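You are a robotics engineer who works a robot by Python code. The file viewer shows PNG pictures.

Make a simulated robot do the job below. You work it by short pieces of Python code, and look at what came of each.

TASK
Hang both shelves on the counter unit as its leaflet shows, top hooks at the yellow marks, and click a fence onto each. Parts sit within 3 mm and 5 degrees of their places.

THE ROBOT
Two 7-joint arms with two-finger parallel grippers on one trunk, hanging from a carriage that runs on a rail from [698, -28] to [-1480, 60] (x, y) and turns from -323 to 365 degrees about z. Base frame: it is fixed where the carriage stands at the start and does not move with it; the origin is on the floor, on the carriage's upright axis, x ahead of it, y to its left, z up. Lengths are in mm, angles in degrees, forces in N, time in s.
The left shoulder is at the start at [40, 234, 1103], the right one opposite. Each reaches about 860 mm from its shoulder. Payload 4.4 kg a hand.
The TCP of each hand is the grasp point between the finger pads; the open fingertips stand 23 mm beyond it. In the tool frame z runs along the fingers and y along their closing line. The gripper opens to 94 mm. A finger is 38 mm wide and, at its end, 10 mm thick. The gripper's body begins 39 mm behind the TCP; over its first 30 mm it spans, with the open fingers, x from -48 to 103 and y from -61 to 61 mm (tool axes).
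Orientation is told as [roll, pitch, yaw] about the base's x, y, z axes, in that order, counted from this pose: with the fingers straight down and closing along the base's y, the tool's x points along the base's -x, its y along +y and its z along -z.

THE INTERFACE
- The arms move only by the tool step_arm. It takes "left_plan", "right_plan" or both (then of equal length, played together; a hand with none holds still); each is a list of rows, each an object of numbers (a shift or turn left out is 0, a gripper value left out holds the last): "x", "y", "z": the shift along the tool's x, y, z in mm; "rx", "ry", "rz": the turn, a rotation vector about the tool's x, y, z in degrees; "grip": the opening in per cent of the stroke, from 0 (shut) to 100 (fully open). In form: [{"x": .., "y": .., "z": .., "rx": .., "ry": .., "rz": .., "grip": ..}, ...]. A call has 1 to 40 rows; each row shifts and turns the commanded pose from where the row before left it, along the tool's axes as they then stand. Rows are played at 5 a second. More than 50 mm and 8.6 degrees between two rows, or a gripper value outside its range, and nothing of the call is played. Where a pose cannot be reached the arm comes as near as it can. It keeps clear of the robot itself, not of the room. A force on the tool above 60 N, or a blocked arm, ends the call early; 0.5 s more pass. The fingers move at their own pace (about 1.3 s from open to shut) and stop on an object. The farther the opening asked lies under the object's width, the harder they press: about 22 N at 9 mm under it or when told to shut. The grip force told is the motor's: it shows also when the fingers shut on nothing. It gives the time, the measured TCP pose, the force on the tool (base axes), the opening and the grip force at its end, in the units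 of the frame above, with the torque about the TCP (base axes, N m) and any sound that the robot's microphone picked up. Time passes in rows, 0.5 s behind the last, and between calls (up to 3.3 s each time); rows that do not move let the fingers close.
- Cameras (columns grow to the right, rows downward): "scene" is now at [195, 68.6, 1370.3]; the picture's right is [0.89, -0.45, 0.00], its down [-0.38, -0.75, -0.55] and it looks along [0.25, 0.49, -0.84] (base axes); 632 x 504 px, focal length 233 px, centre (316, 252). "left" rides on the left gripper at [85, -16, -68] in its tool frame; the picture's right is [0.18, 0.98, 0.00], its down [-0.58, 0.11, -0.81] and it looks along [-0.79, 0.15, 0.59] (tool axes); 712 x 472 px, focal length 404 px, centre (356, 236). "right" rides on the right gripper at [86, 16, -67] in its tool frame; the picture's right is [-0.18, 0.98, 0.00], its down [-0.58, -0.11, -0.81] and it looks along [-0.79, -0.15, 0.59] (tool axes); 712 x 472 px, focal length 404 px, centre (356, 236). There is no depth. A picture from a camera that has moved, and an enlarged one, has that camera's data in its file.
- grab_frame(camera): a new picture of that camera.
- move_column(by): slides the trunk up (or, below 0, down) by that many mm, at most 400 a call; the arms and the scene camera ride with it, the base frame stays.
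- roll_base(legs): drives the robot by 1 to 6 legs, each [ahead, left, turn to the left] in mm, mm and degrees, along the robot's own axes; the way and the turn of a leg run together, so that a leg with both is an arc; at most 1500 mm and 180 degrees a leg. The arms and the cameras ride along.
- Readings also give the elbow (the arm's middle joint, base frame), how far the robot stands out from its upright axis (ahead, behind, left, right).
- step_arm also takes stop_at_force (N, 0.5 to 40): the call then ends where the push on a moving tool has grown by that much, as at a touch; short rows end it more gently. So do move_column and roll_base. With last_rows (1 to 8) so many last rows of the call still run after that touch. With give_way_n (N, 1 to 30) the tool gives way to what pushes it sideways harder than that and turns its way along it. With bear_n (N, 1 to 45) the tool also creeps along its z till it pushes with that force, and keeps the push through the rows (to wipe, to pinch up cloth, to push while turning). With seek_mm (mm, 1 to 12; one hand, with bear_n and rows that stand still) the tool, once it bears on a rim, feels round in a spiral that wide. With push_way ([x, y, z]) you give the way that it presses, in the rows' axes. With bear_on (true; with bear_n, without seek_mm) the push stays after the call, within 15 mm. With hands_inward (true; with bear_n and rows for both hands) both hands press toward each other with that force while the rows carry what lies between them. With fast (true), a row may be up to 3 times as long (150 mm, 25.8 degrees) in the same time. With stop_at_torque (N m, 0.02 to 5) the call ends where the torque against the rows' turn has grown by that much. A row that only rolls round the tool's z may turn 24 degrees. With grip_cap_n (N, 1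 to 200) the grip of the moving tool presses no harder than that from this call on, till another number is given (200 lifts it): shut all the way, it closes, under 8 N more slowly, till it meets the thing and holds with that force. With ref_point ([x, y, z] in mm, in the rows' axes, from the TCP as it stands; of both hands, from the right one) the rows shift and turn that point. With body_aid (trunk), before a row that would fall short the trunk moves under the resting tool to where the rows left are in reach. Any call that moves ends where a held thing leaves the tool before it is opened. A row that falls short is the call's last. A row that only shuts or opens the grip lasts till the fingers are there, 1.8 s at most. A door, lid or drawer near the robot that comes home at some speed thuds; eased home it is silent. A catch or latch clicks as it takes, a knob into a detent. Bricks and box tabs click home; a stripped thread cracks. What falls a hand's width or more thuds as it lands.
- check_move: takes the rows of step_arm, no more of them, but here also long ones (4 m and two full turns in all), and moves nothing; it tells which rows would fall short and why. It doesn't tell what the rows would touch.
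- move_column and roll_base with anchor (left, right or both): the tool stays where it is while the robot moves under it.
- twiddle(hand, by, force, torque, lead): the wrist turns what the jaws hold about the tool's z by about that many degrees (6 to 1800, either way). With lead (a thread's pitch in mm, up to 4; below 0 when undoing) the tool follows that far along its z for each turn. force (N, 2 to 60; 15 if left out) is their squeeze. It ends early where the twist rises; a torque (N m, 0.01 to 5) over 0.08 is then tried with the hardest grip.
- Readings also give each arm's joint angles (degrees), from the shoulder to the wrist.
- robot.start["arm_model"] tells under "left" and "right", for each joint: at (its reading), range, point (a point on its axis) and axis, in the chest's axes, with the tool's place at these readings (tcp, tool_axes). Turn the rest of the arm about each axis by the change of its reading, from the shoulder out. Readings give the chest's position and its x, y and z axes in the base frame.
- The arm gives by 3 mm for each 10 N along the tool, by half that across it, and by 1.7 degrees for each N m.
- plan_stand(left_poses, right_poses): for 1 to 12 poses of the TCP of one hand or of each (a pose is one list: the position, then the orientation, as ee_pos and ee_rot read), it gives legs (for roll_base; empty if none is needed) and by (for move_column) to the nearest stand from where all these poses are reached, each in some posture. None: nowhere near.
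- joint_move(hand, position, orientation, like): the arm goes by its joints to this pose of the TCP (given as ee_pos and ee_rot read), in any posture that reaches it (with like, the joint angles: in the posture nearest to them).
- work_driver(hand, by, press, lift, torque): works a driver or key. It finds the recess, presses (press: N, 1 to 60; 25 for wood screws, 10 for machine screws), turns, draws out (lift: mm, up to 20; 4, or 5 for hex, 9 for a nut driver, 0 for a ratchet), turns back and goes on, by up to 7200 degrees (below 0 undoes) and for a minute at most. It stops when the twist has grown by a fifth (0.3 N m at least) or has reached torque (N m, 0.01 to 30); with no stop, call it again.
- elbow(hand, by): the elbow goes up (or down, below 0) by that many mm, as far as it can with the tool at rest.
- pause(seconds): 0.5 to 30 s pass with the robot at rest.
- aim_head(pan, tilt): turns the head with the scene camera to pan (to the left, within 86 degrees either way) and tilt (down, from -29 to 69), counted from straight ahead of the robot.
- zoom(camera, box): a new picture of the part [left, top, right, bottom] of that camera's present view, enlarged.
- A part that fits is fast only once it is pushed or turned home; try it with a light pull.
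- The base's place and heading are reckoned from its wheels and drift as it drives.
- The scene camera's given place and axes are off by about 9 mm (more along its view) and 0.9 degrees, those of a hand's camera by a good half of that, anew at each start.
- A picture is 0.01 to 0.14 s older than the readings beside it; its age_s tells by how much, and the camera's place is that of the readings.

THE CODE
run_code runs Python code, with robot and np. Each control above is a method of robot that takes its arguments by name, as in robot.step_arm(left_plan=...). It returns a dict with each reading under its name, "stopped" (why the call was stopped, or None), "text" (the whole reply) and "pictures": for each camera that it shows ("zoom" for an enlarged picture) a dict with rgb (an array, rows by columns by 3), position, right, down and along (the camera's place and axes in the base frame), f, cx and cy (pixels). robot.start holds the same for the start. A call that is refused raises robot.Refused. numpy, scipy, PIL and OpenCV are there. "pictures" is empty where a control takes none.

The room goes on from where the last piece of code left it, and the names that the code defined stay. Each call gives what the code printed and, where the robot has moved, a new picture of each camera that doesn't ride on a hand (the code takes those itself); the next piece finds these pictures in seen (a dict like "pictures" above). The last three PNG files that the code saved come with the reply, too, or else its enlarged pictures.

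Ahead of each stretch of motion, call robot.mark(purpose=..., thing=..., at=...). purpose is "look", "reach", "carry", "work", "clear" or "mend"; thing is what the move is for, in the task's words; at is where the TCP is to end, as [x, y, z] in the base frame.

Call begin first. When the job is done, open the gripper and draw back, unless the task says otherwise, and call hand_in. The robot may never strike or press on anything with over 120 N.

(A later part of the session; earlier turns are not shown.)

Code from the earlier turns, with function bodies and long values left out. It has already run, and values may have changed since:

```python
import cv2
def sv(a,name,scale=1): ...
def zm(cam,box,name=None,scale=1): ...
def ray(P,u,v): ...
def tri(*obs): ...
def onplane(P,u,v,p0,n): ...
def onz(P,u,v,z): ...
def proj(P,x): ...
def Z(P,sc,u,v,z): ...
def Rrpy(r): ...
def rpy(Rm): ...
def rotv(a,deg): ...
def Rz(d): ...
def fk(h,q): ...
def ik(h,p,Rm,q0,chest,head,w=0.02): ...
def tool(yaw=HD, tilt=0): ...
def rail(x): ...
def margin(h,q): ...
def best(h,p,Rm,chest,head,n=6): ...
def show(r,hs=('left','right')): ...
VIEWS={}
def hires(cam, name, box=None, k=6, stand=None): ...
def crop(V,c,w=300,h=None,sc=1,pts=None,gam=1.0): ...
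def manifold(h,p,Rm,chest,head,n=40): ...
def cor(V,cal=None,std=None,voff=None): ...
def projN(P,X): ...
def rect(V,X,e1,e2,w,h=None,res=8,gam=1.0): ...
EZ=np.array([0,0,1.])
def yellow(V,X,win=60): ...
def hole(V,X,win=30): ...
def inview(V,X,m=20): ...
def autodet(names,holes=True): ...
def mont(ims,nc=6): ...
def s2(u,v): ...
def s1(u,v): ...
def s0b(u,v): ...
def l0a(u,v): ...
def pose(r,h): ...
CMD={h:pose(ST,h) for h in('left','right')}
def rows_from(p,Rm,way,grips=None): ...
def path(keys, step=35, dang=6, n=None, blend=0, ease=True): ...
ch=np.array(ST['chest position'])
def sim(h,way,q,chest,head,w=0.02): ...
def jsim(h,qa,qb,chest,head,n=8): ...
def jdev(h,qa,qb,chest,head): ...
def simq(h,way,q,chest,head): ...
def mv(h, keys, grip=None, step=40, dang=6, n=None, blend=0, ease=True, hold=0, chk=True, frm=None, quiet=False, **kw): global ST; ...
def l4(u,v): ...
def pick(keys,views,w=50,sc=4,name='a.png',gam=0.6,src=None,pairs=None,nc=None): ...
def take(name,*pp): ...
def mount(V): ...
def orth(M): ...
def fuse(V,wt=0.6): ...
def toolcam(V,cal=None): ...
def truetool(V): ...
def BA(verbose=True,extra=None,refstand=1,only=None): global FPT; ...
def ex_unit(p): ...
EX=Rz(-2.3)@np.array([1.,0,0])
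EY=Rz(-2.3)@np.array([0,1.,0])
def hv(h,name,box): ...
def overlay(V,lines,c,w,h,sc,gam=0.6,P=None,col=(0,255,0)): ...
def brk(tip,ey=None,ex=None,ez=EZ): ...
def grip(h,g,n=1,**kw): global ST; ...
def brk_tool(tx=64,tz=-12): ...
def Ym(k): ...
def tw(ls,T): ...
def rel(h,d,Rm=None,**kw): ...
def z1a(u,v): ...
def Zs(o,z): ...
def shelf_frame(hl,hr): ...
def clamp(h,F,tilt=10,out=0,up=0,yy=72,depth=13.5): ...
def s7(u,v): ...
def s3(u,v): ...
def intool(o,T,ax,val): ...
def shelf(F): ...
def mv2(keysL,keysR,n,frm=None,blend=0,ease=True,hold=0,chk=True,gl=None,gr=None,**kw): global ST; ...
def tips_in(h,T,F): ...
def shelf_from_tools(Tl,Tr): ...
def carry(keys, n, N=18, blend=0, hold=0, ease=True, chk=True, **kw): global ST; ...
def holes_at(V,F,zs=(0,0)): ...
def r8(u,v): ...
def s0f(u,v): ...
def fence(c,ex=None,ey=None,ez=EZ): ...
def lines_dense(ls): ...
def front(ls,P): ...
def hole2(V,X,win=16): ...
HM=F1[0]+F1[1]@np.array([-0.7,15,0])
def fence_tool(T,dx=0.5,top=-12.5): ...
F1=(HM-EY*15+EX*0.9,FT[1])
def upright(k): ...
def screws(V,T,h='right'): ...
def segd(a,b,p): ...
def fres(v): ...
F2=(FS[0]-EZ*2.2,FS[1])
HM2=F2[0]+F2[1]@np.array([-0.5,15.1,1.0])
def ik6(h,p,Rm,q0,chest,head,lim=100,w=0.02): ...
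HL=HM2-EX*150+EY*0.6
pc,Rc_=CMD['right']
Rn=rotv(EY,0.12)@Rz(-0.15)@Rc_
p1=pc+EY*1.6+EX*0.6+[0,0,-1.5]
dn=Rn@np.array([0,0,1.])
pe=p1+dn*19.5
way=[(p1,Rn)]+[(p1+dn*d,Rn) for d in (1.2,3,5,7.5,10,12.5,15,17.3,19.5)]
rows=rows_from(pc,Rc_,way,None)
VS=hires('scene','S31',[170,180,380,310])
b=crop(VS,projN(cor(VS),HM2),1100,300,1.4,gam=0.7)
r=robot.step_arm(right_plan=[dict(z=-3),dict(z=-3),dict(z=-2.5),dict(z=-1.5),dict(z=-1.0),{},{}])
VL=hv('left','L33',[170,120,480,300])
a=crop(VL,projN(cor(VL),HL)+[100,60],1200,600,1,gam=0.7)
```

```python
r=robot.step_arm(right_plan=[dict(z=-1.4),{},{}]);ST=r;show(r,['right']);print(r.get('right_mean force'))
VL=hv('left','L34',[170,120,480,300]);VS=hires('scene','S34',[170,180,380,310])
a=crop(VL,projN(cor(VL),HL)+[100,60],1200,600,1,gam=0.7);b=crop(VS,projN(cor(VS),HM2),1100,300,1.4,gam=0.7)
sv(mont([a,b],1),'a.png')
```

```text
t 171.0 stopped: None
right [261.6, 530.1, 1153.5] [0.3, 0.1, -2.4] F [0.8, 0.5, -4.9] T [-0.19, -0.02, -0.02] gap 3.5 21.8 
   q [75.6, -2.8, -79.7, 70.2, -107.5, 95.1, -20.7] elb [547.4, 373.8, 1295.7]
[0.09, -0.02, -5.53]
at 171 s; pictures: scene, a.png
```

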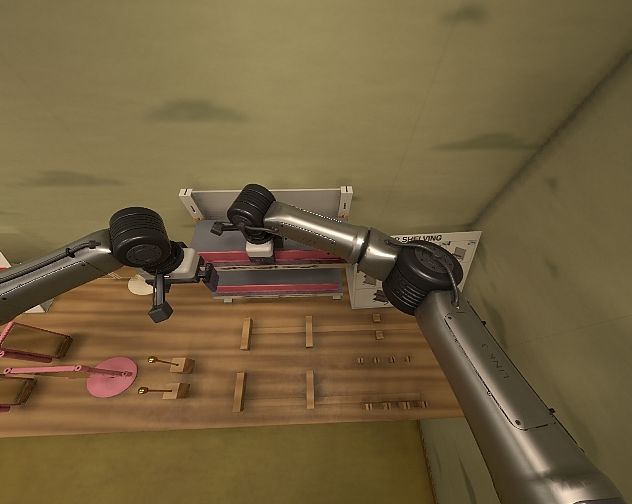

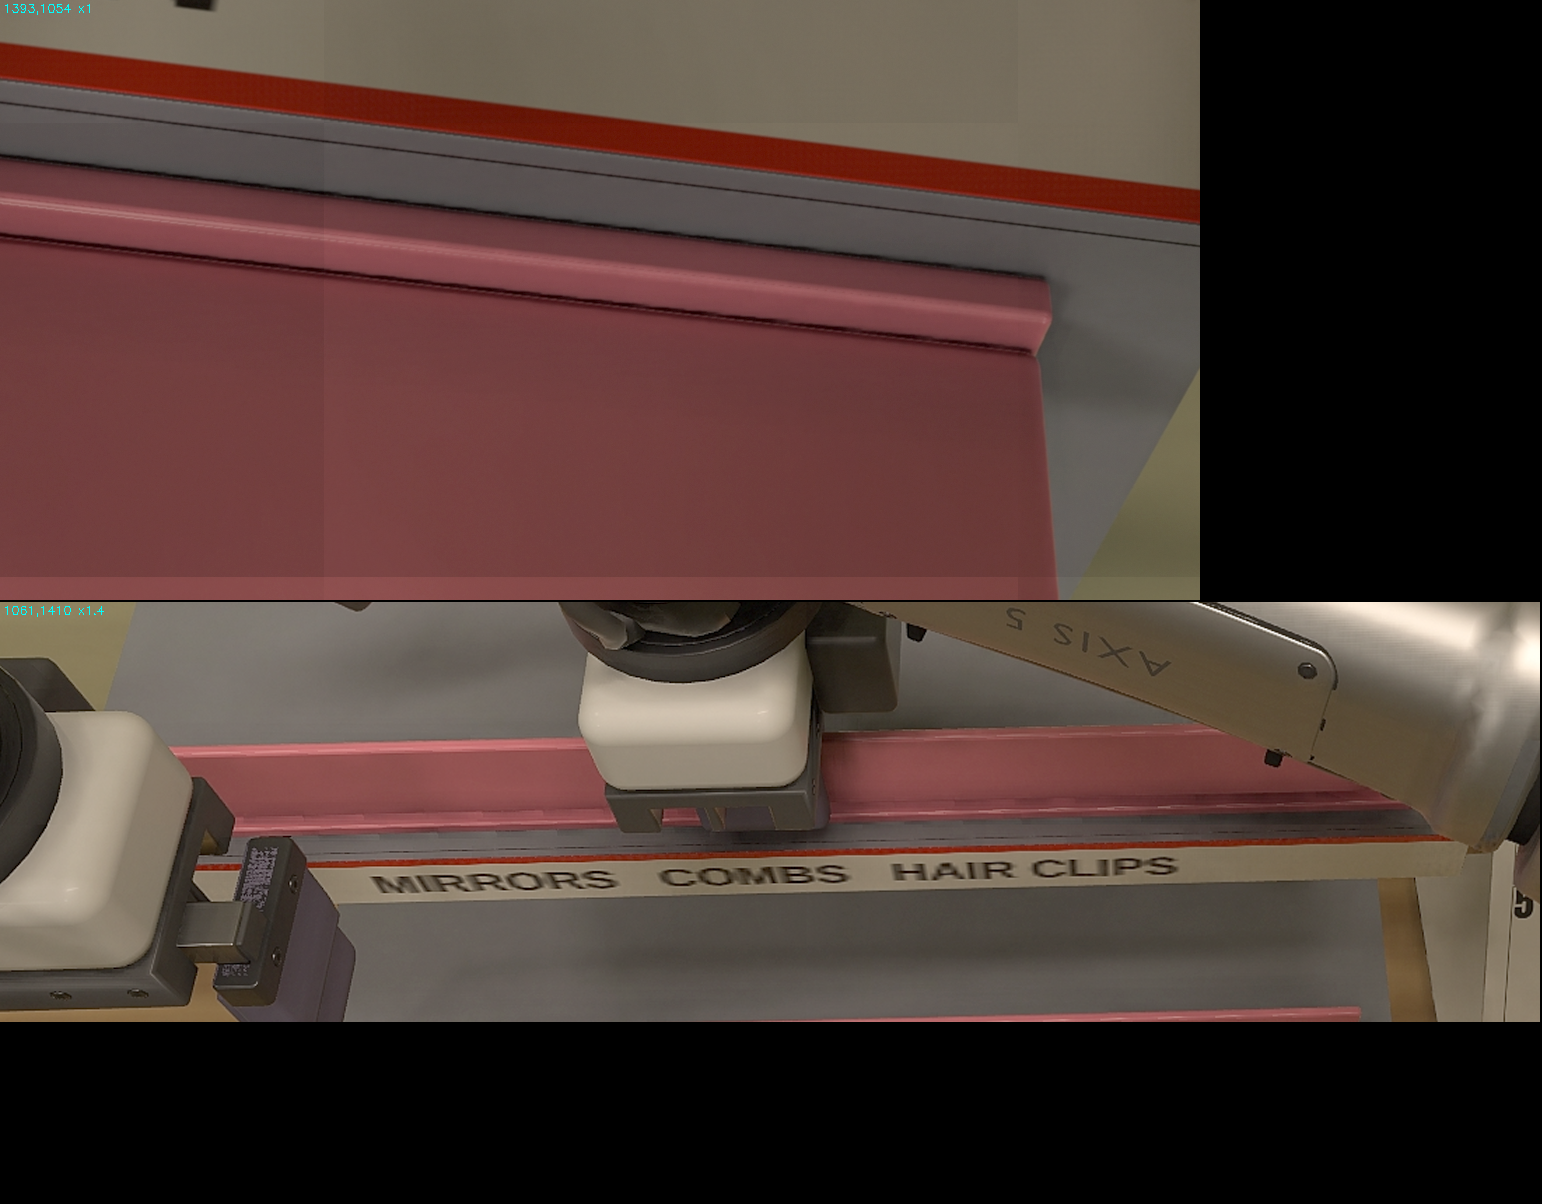

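```python
def shiftof(Va,Vb,X,e1,e2,w,h,res=10):
    a,_=rect(Va,X,e1,e2,w,h,res);b,_=rect(Vb,X,e1,e2,w+10,h+10,res)
    g=lambda i:cv2.cvtColor(i,cv2.COLOR_RGB2GRAY).astype(np.float32)
    m=cv2.matchTemplate(g(b),g(a),cv2.TM_CCOEFF_NORMED);i,j=np.unravel_index(m.argmax(),m.shape)
    return round(j/res-5,2),round(5-i/res,2),round(float(m.max()),2)
o=F2[0]
S30,S31,S34=VIEWS['S30'],VIEWS['S31'],VIEWS['S34']
for Vb in(S31,S34):
    print(Vb['name'],'text L',shiftof(S30,Vb,o+EX*-80+EZ*-14,EX,EZ,70,22),'text R',shiftof(S30,Vb,o+EX*90+EZ*-14,EX,EZ,70,22),'lower fence end',shiftof(S30,Vb,HM+EX*195+EZ*38,EX,EZ,30,20))
for n in('L31','L32','L33','L34'):
    print(n,shiftof(VIEWS['L30'],VIEWS[n],o+EX*-205+EZ*-10,EX,EZ,36,20))
VS=hires('scene','S35',[170,180,380,310])
c=projN(cor(VS),o+EY*80)
sv(overlay(VS,front(shelf(F2),cor(VS)),c,1200,700,1.3,gam=0.7),'a.png')
VL=hv('left','L35',[250,100,480,300])
sv(overlay(VL,front(shelf(F2),cor(VL)),projN(cor(VL),o+EX*-205),1000,900,1,gam=0.7),'b.png')
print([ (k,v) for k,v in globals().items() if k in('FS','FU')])
```

```text
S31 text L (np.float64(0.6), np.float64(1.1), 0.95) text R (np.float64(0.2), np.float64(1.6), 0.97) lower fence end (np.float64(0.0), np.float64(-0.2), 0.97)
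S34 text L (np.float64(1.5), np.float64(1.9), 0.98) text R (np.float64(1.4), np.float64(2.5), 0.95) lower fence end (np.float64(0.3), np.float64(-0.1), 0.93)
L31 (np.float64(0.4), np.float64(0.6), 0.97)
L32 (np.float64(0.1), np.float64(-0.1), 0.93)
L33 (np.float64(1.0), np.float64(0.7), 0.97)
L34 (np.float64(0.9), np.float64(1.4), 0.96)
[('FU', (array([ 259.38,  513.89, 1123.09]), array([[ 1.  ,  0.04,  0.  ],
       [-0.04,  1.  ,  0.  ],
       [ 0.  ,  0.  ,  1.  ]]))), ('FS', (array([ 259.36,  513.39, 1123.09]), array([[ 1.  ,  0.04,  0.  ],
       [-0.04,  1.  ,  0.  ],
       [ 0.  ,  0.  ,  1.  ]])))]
at 171 s; pictures: a.png, b.png
```

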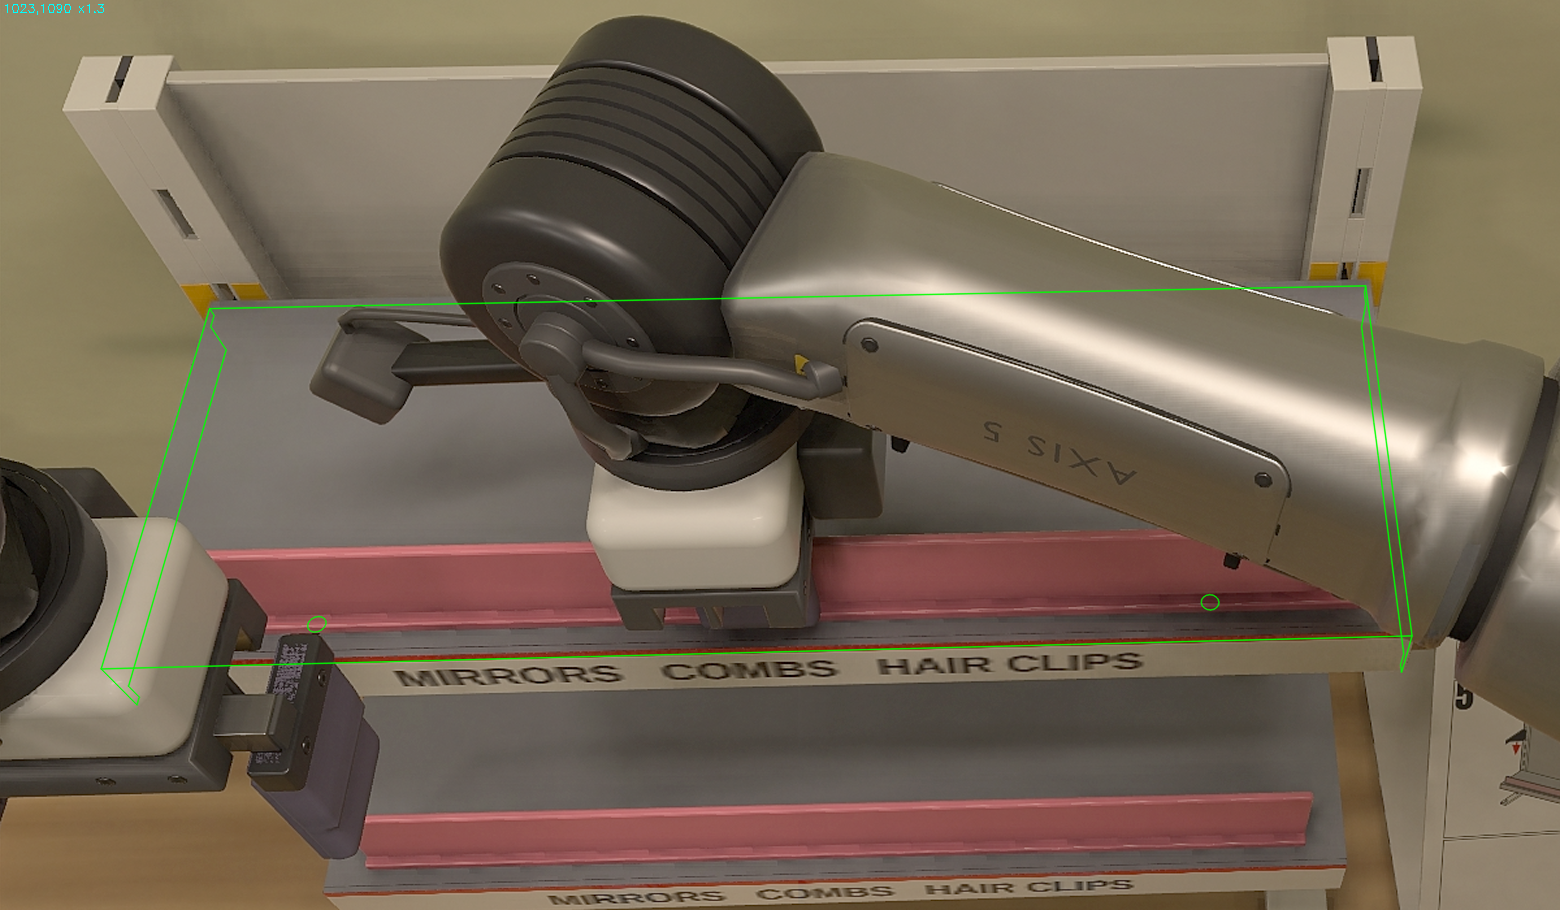

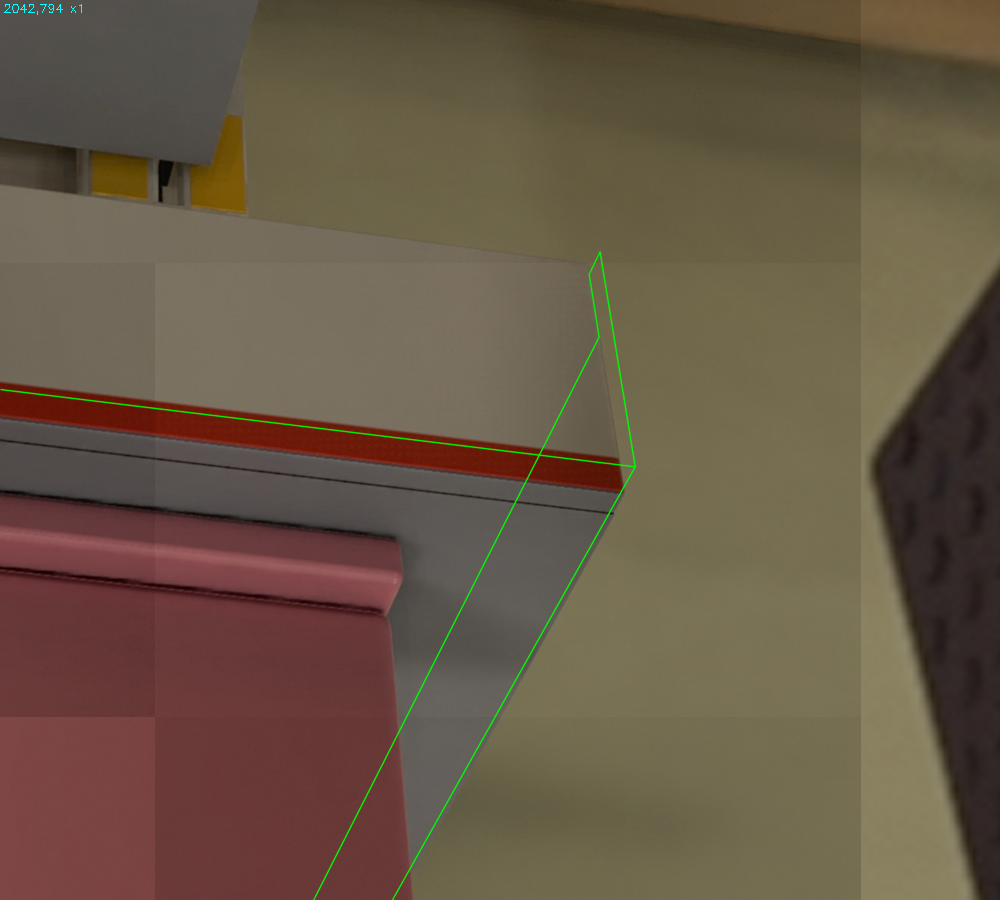

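```python
robot.mark(purpose='work',thing='second fence, ease the pull off',at=[260.3,530.0,1153.0])
r=robot.step_arm(right_plan=[dict(x=0.9,z=1.0),dict(z=1.8),{}]);ST=r;show(r,['right'])
CMD['right']=pose(ST,'right')
pr,Rr=CMD['right'];pl,Rl=CMD['left']
kr=[(pr+[0,0,58],Rr),(pr+EY*-90+EX*70+[0,0,66],Rr),(np.array([490,375,1170.]),Rr)]
wr=path([CMD['right']]+kr,step=32,blend=18)
wl=path([CMD['left'],(pl+EY*-85+EX*-70,Rl)],n=len(wr))
for lim in(112,95):
    q=np.array(ST['right_joint angles']);out=[]
    for w in wr:
        q,e,pts=ik6('right',w[0],w[1],q,ch,86,lim);out.append(np.r_[w[0],q[5],e,pts[3]])
    print(np.array(out).round(0).astype(int)[::1 if lim==95 else 4])
print(simq('left',wl,ST['left_joint angles'],ch,86)[0][-1])
rr=rows_from(pr,Rr,wr,None);rl=rows_from(pl,Rl,wl,None)
print(robot.check_move(left_plan=rl,right_plan=rr)['text'])
VS=hires('scene','S36',[170,180,380,310]);VL=hv('left','L36',[250,100,480,300])
print('text L',shiftof(S30,VS,o+EX*-80+EZ*-14,EX,EZ,70,22),'text R',shiftof(S30,VS,o+EX*90+EZ*-14,EX,EZ,70,22),shiftof(VIEWS['L30'],VL,o+EX*-205+EZ*-10,EX,EZ,36,20))
```

```text
t 171.7 stopped: None
right [260.4, 530.1, 1152.5] [0.5, 0.1, -2.4] F [0.5, -2.0, -1.1] T [0.01, 0.02, 0.02] gap 3.5 22.3 
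   q [75.6, -2.9, -79.9, 70.2, -107.8, 94.9, -20.7] elb [548.3, 373.5, 1295.1]
[[ 260  530 1158   95    0  548  375 1298]
 [ 293  485 1214  102    0  596  378 1314]
 [ 388  414 1200  104    0  700  350 1290]
 [ 485  377 1172  101    0  796  292 1278]]
[[ 260  530 1158   95    0  548  375 1299]
 [ 260  530 1175   95    0  550  378 1315]
 [ 261  529 1202   95    0  553  382 1339]
 [ 274  511 1212   95    0  575  383 1348]
 [ 293  485 1214   95    0  603  382 1350]
 [ 311  459 1217   95    0  628  380 1352]
 [ 332  437 1216   95    0  652  375 1352]
 [ 359  425 1209   95    0  681  367 1347]
 [ 388  414 1200   94    0  709  356 1341]
 [ 416  403 1192   93    0  737  343 1337]
 [ 445  392 1184   93    0  765  327 1333]
 [ 470  383 1176   92    0  789  311 1330]
 [ 485  377 1172   92    0  803  300 1329]
 [ 490  375 1170   91    0  808  296 1328]]
[ 73.68  75.55 -78.83 132.55  83.88 -89.29  58.34]
every row is in reach
text L (np.float64(1.2), np.float64(2.0), 0.96) text R (np.float64(0.6), np.float64(2.6), 0.93) (np.float64(0.4), np.float64(0.6), 0.96)
at 172 s; pictures: scene, 1862_zoom.png, 1863_zoom.png, 1864_zoom.png
```

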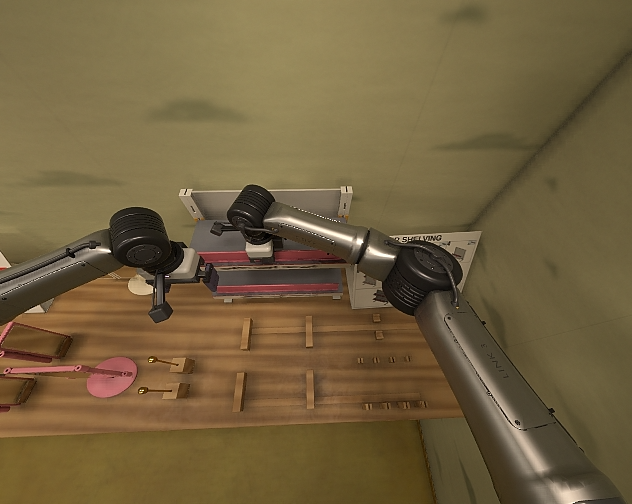

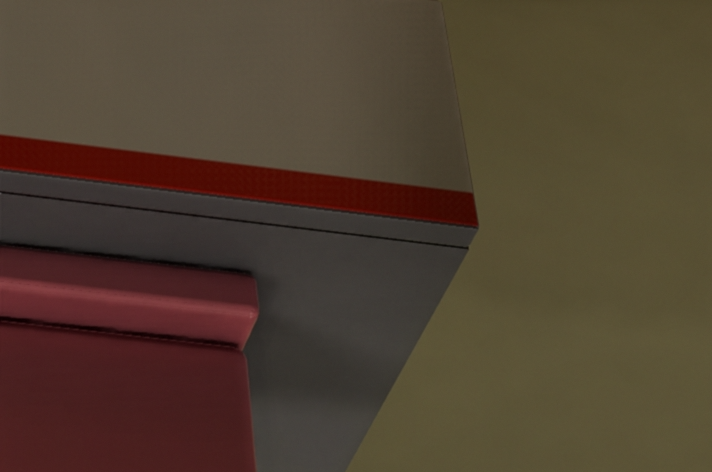

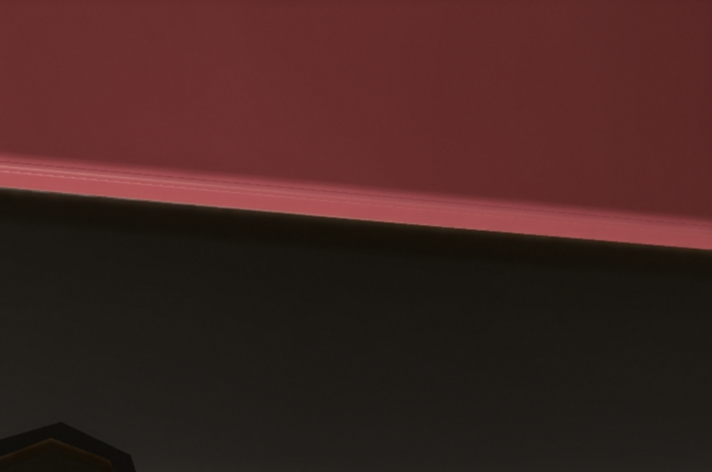

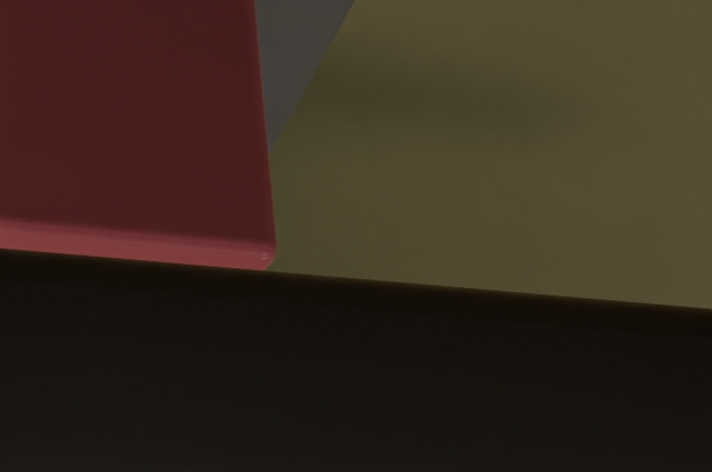

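```python
robot.mark(purpose='clear',thing='second fence and upper shelf',at=[490,375,1170])
rr=rows_from(pr,Rr,wr,[40,40,45,60,80]+[100]*(len(wr)-5));rl=rows_from(pl,Rl,wl,None)
r=robot.step_arm(right_plan=[dict(grip=40)]);show(r,['right'])
r=robot.step_arm(left_plan=rl,right_plan=rr);ST=r;show(r)
CMD['right']=wr[-1];CMD['left']=wl[-1]
VS=hires('scene','S37',[170,180,380,320])
c=projN(cor(VS),o+EY*40)
sv(crop(VS,c,1200,860,1.3,gam=0.8),'a.png')
P=robot.grab_frame(camera='left')['pictures']['left'];sv(P['rgb'],'b.png',1.5)
P=robot.grab_frame(camera='right')['pictures']['right'];sv(P['rgb'],'c.png',1.5)
```

```text
t 172.7 stopped: None
right [260.4, 530.8, 1152.4] [0.4, 0.0, -2.6] F [-0.2, -0.1, -0.4] T [0.0, 0.02, -0.01] gap 37.7 0.1 
   q [75.5, -3.0, -79.9, 69.8, -107.7, 94.8, -20.8] elb [548.3, 373.5, 1295.1]
t 176.0 stopped: None
left [22.6, 372.7, 1186.6] [-0.4, -0.1, 87.5] F [-0.1, 0.9, -0.5] T [0.0, 0.0, -0.01] gap 93.9 0.0 
   q [72.5, 76.5, -77.7, 132.7, 84.0, -88.8, 57.3] elb [-244.3, 178.7, 1357.0]
right [487.4, 372.7, 1170.0] [0.0, 0.0, -2.4] F [-0.2, 0.1, 1.1] T [0.02, 0.0, 0.02] gap 93.8 0.1 
   q [76.0, 39.2, -83.5, 126.0, -100.2, 94.3, -5.8] elb [803.2, 294.2, 1313.1]
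at 176 s; pictures: scene, a.png, b.png, c.png
```

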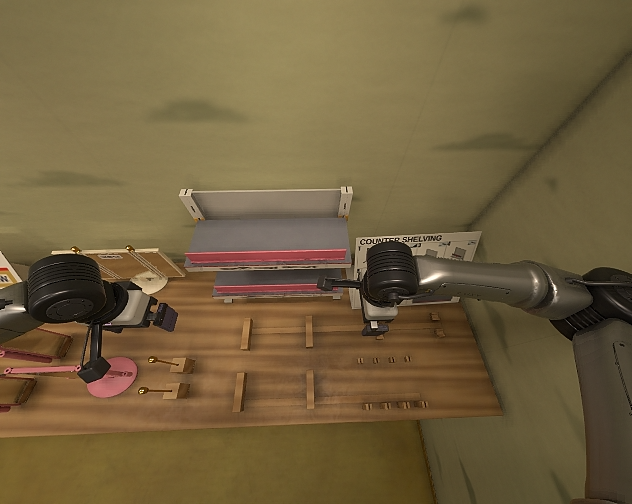

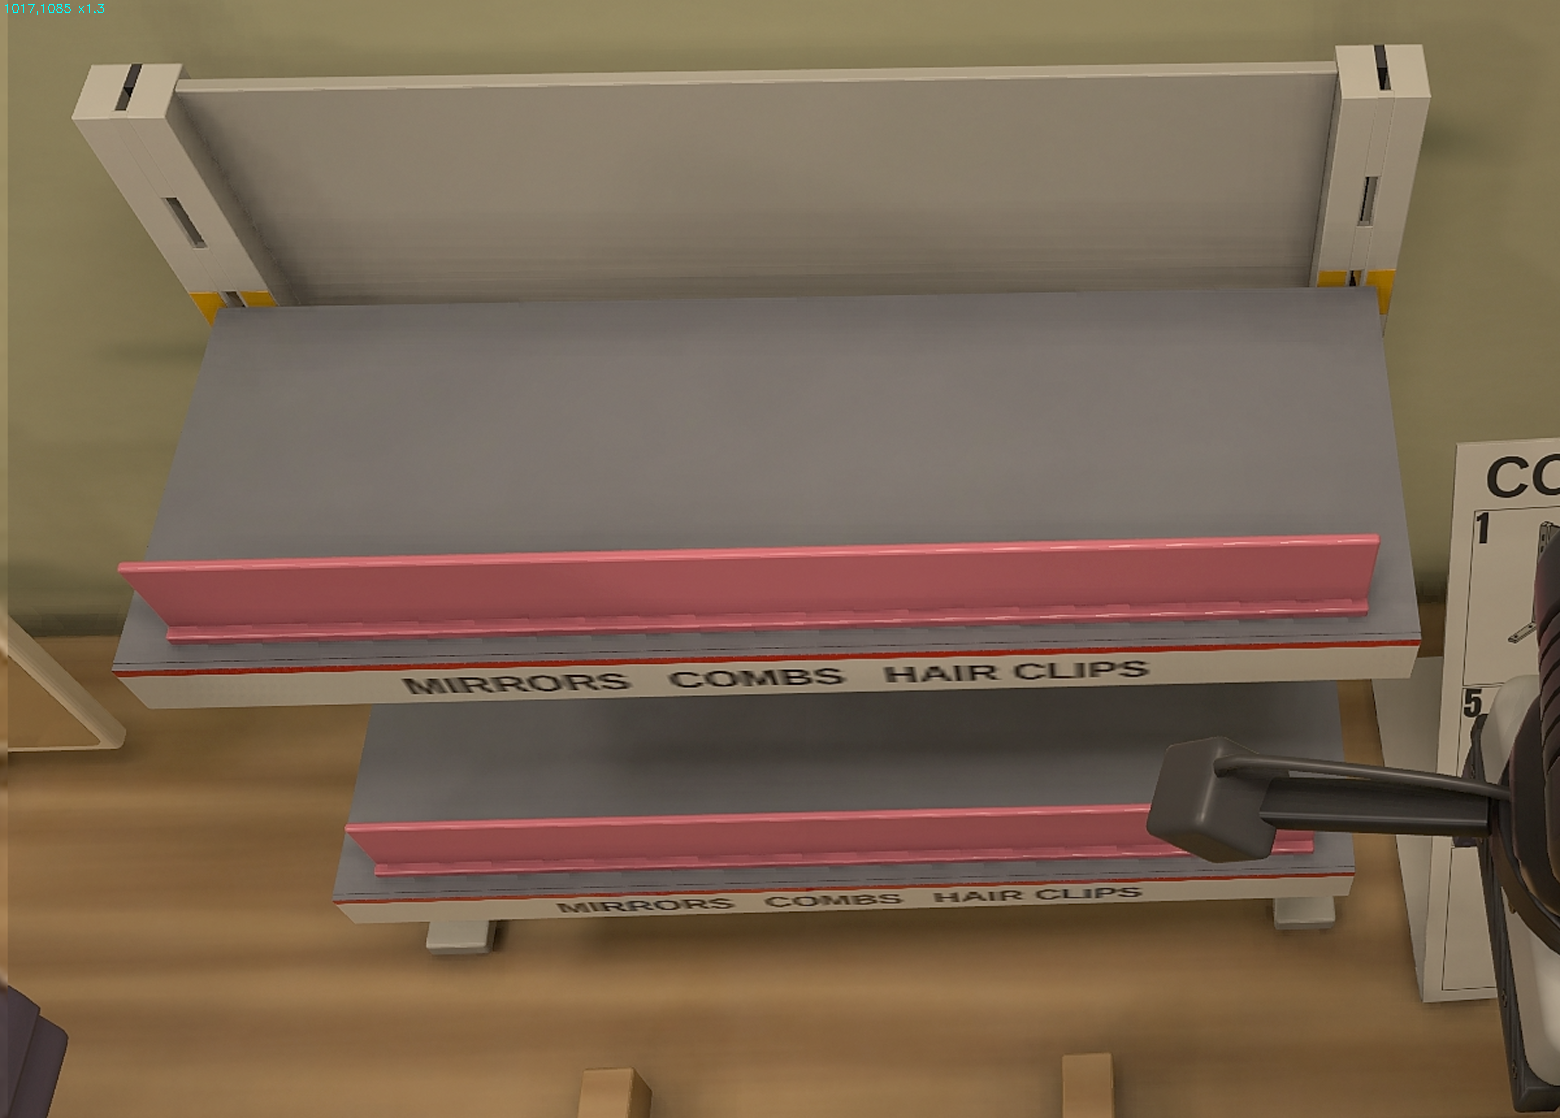

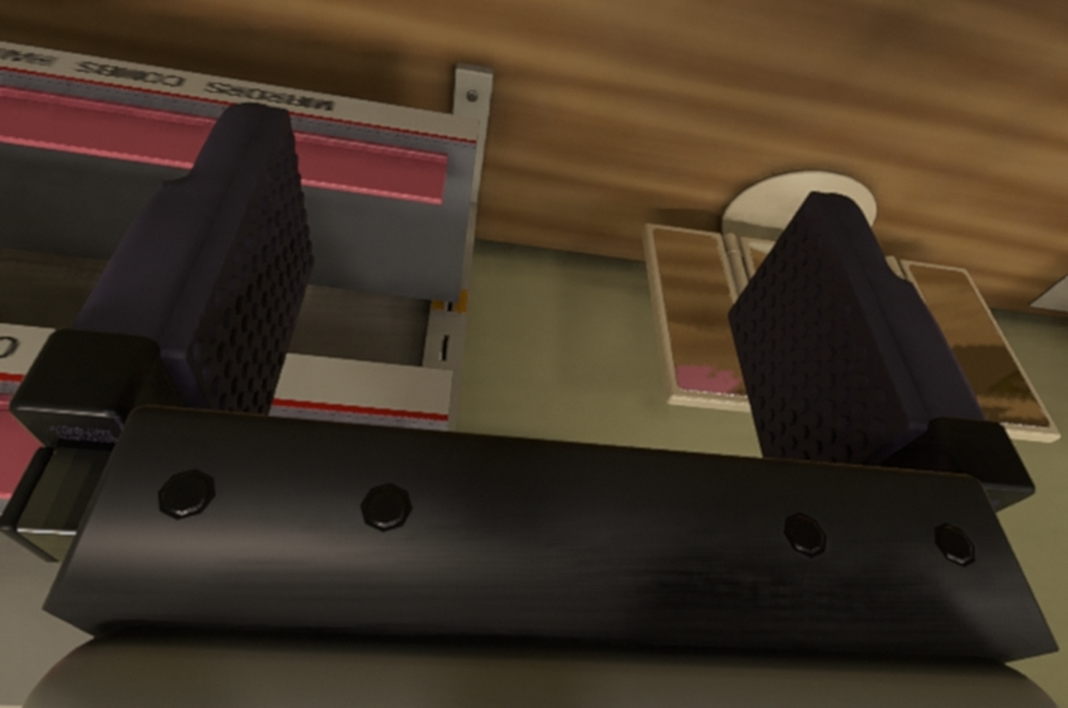

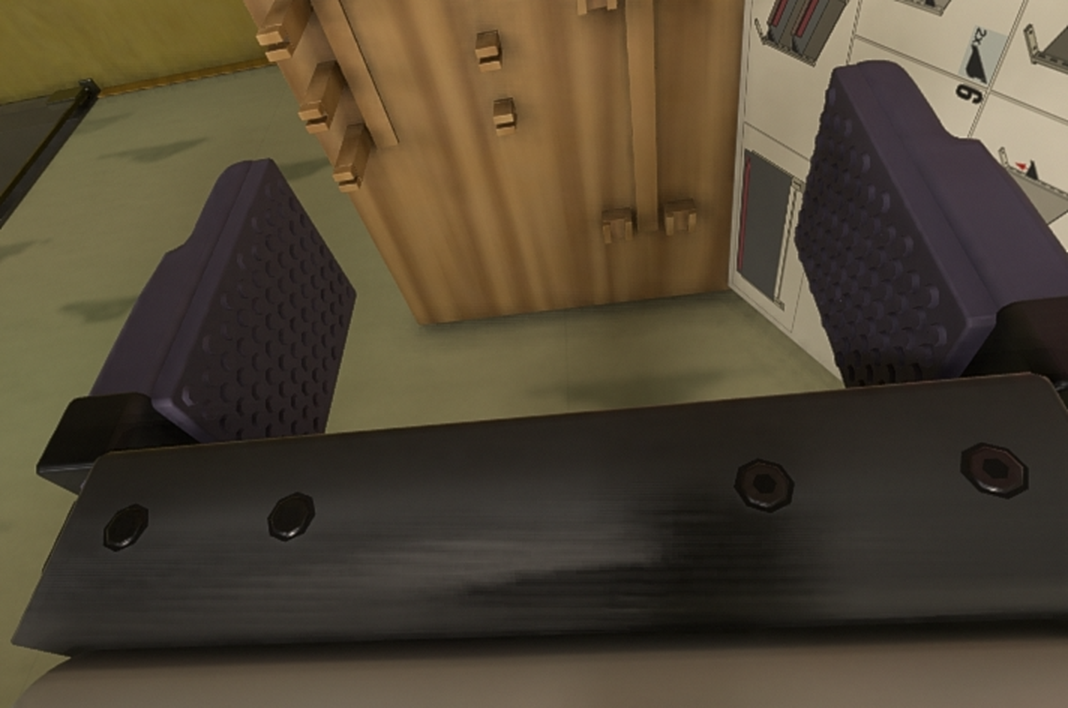

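```python
VL=hv('left','L37',[170,30,340,300])
def tile(V,X,e1=EX,e2=EY,w=50,res=8):
    im,G=rect(V,X,e1,e2,w,res=res,gam=0.7);n=im.shape[0]
    for k in range(-20,21,5):
        p=int(n/2+k*res);cv2.line(im,(p,0),(p,8),(0,255,255),1);cv2.line(im,(0,p),(8,p),(0,255,255),1)
    cv2.drawMarker(im,(n//2,n//2),(0,255,0),cv2.MARKER_CROSS,16,1);return im
o2=F2[0]+[0,0,1.0];o1=F1[0]
ims=[tile(VS,o2+EX*-217.25+EY*152.7+[0,0,1.5]),tile(VS,o2+EX*217.25+EY*152.7+[0,0,1.5]),tile(VS,o2+EX*-207+EY*8),tile(VS,o2+EX*207+EY*8),
     tile(VL,o1+EX*-217.25+EY*152.7+[0,0,2.5]),tile(VL,o1+EX*-207+EY*8),tile(VS,o1+EX*-207+EY*8),tile(VS,o1+EX*207+EY*8)]
sv(mont(ims,4),'a.png')
# rear corners against the slots, in the plane of the uprights' faces
ims=[tile(VS,o2+EX*s*210+EY*156+[0,0,12],EX,EZ) for s in(-1,1)]+[tile(VL,o1+EX*-210+EY*156+[0,0,12],EX,EZ)]
sv(mont(ims,3),'b.png')
P0=robot.grab_frame(camera='scene')['pictures']['scene'];sv(P0['rgb'],'c.png',2)
```

```text
at 176 s; pictures: a.png, b.png, c.png
```

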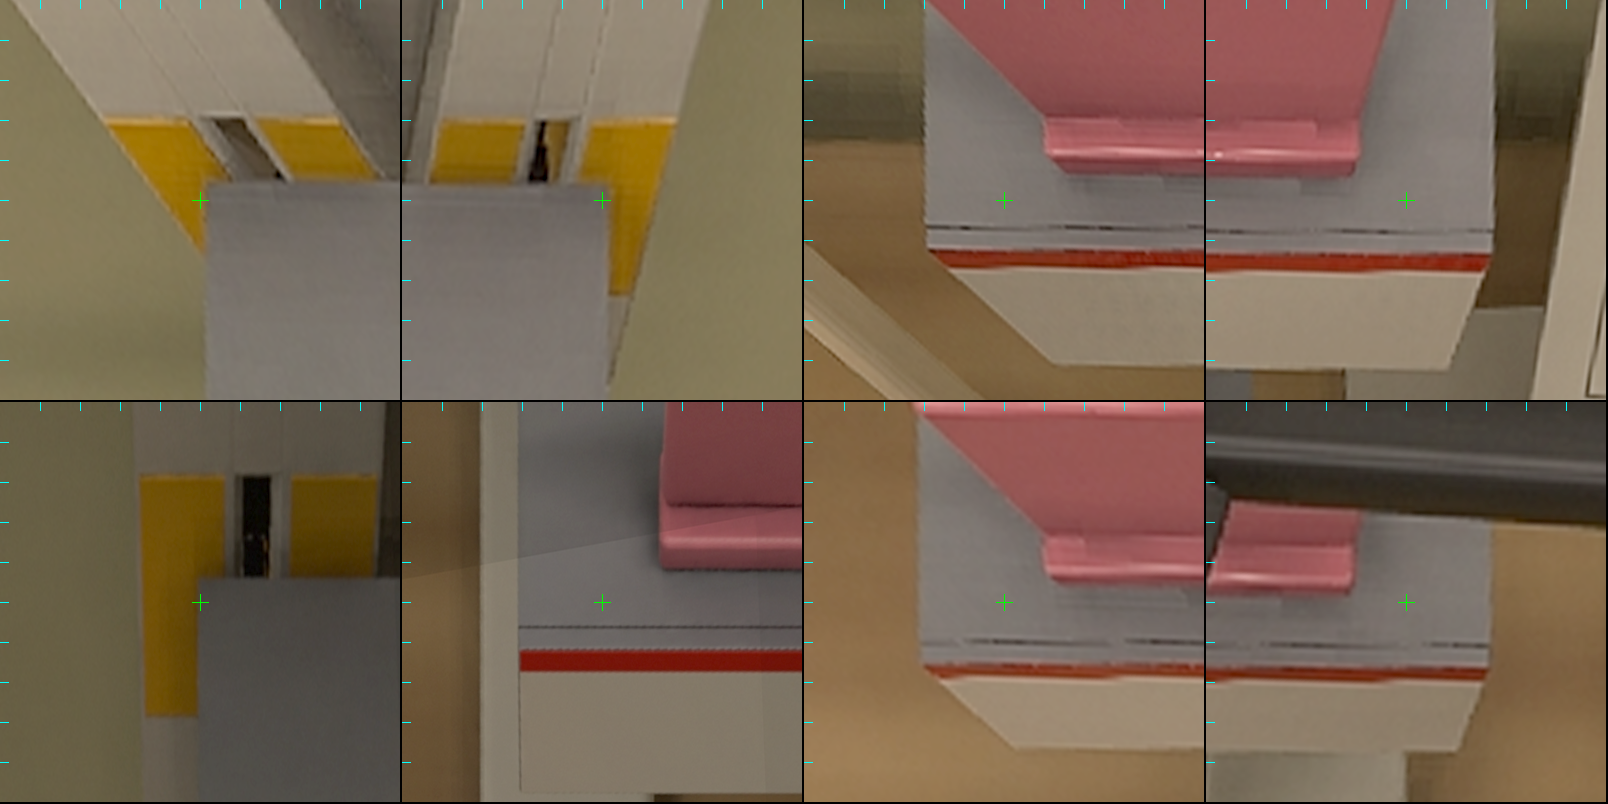

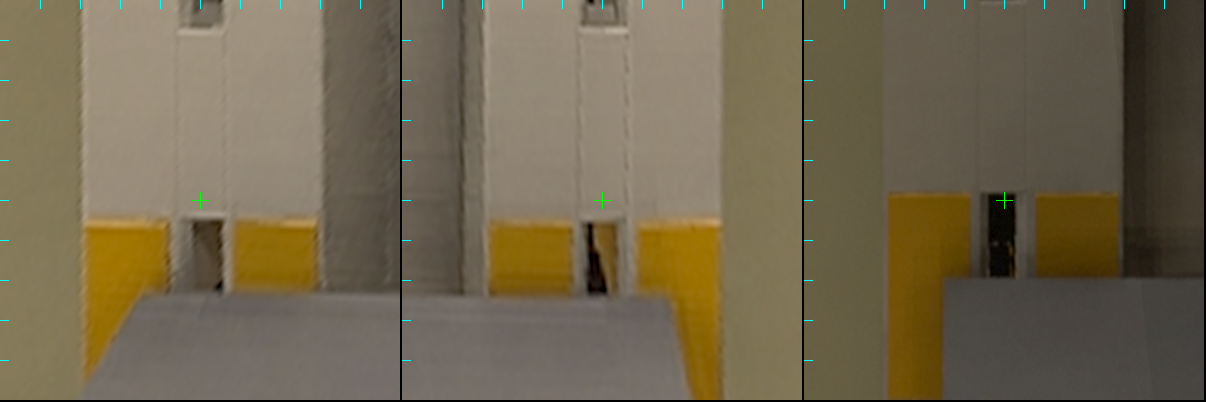

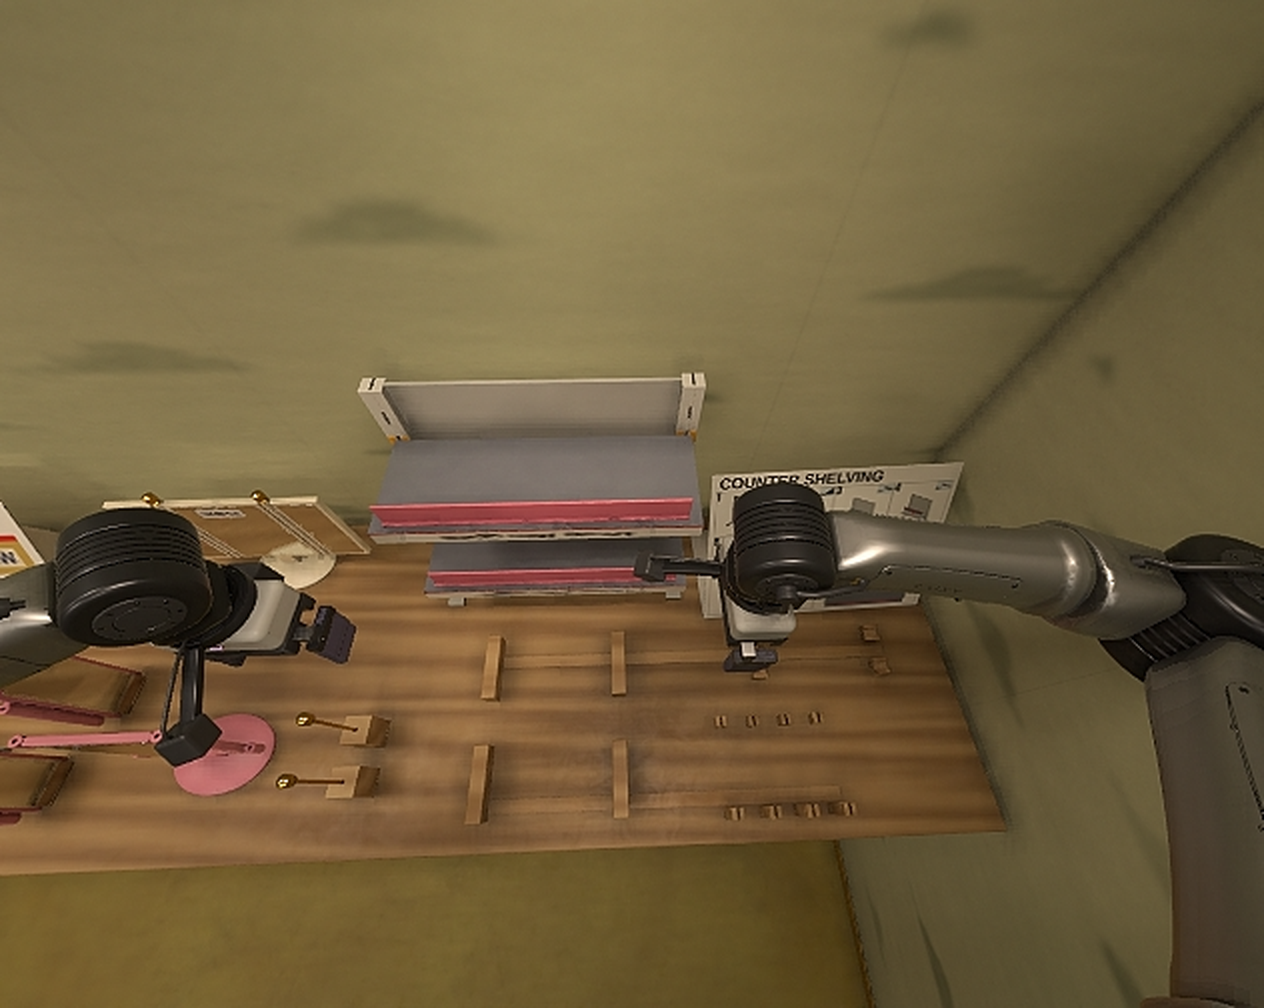

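Request:
hand_in()

```text
Handed in.
```

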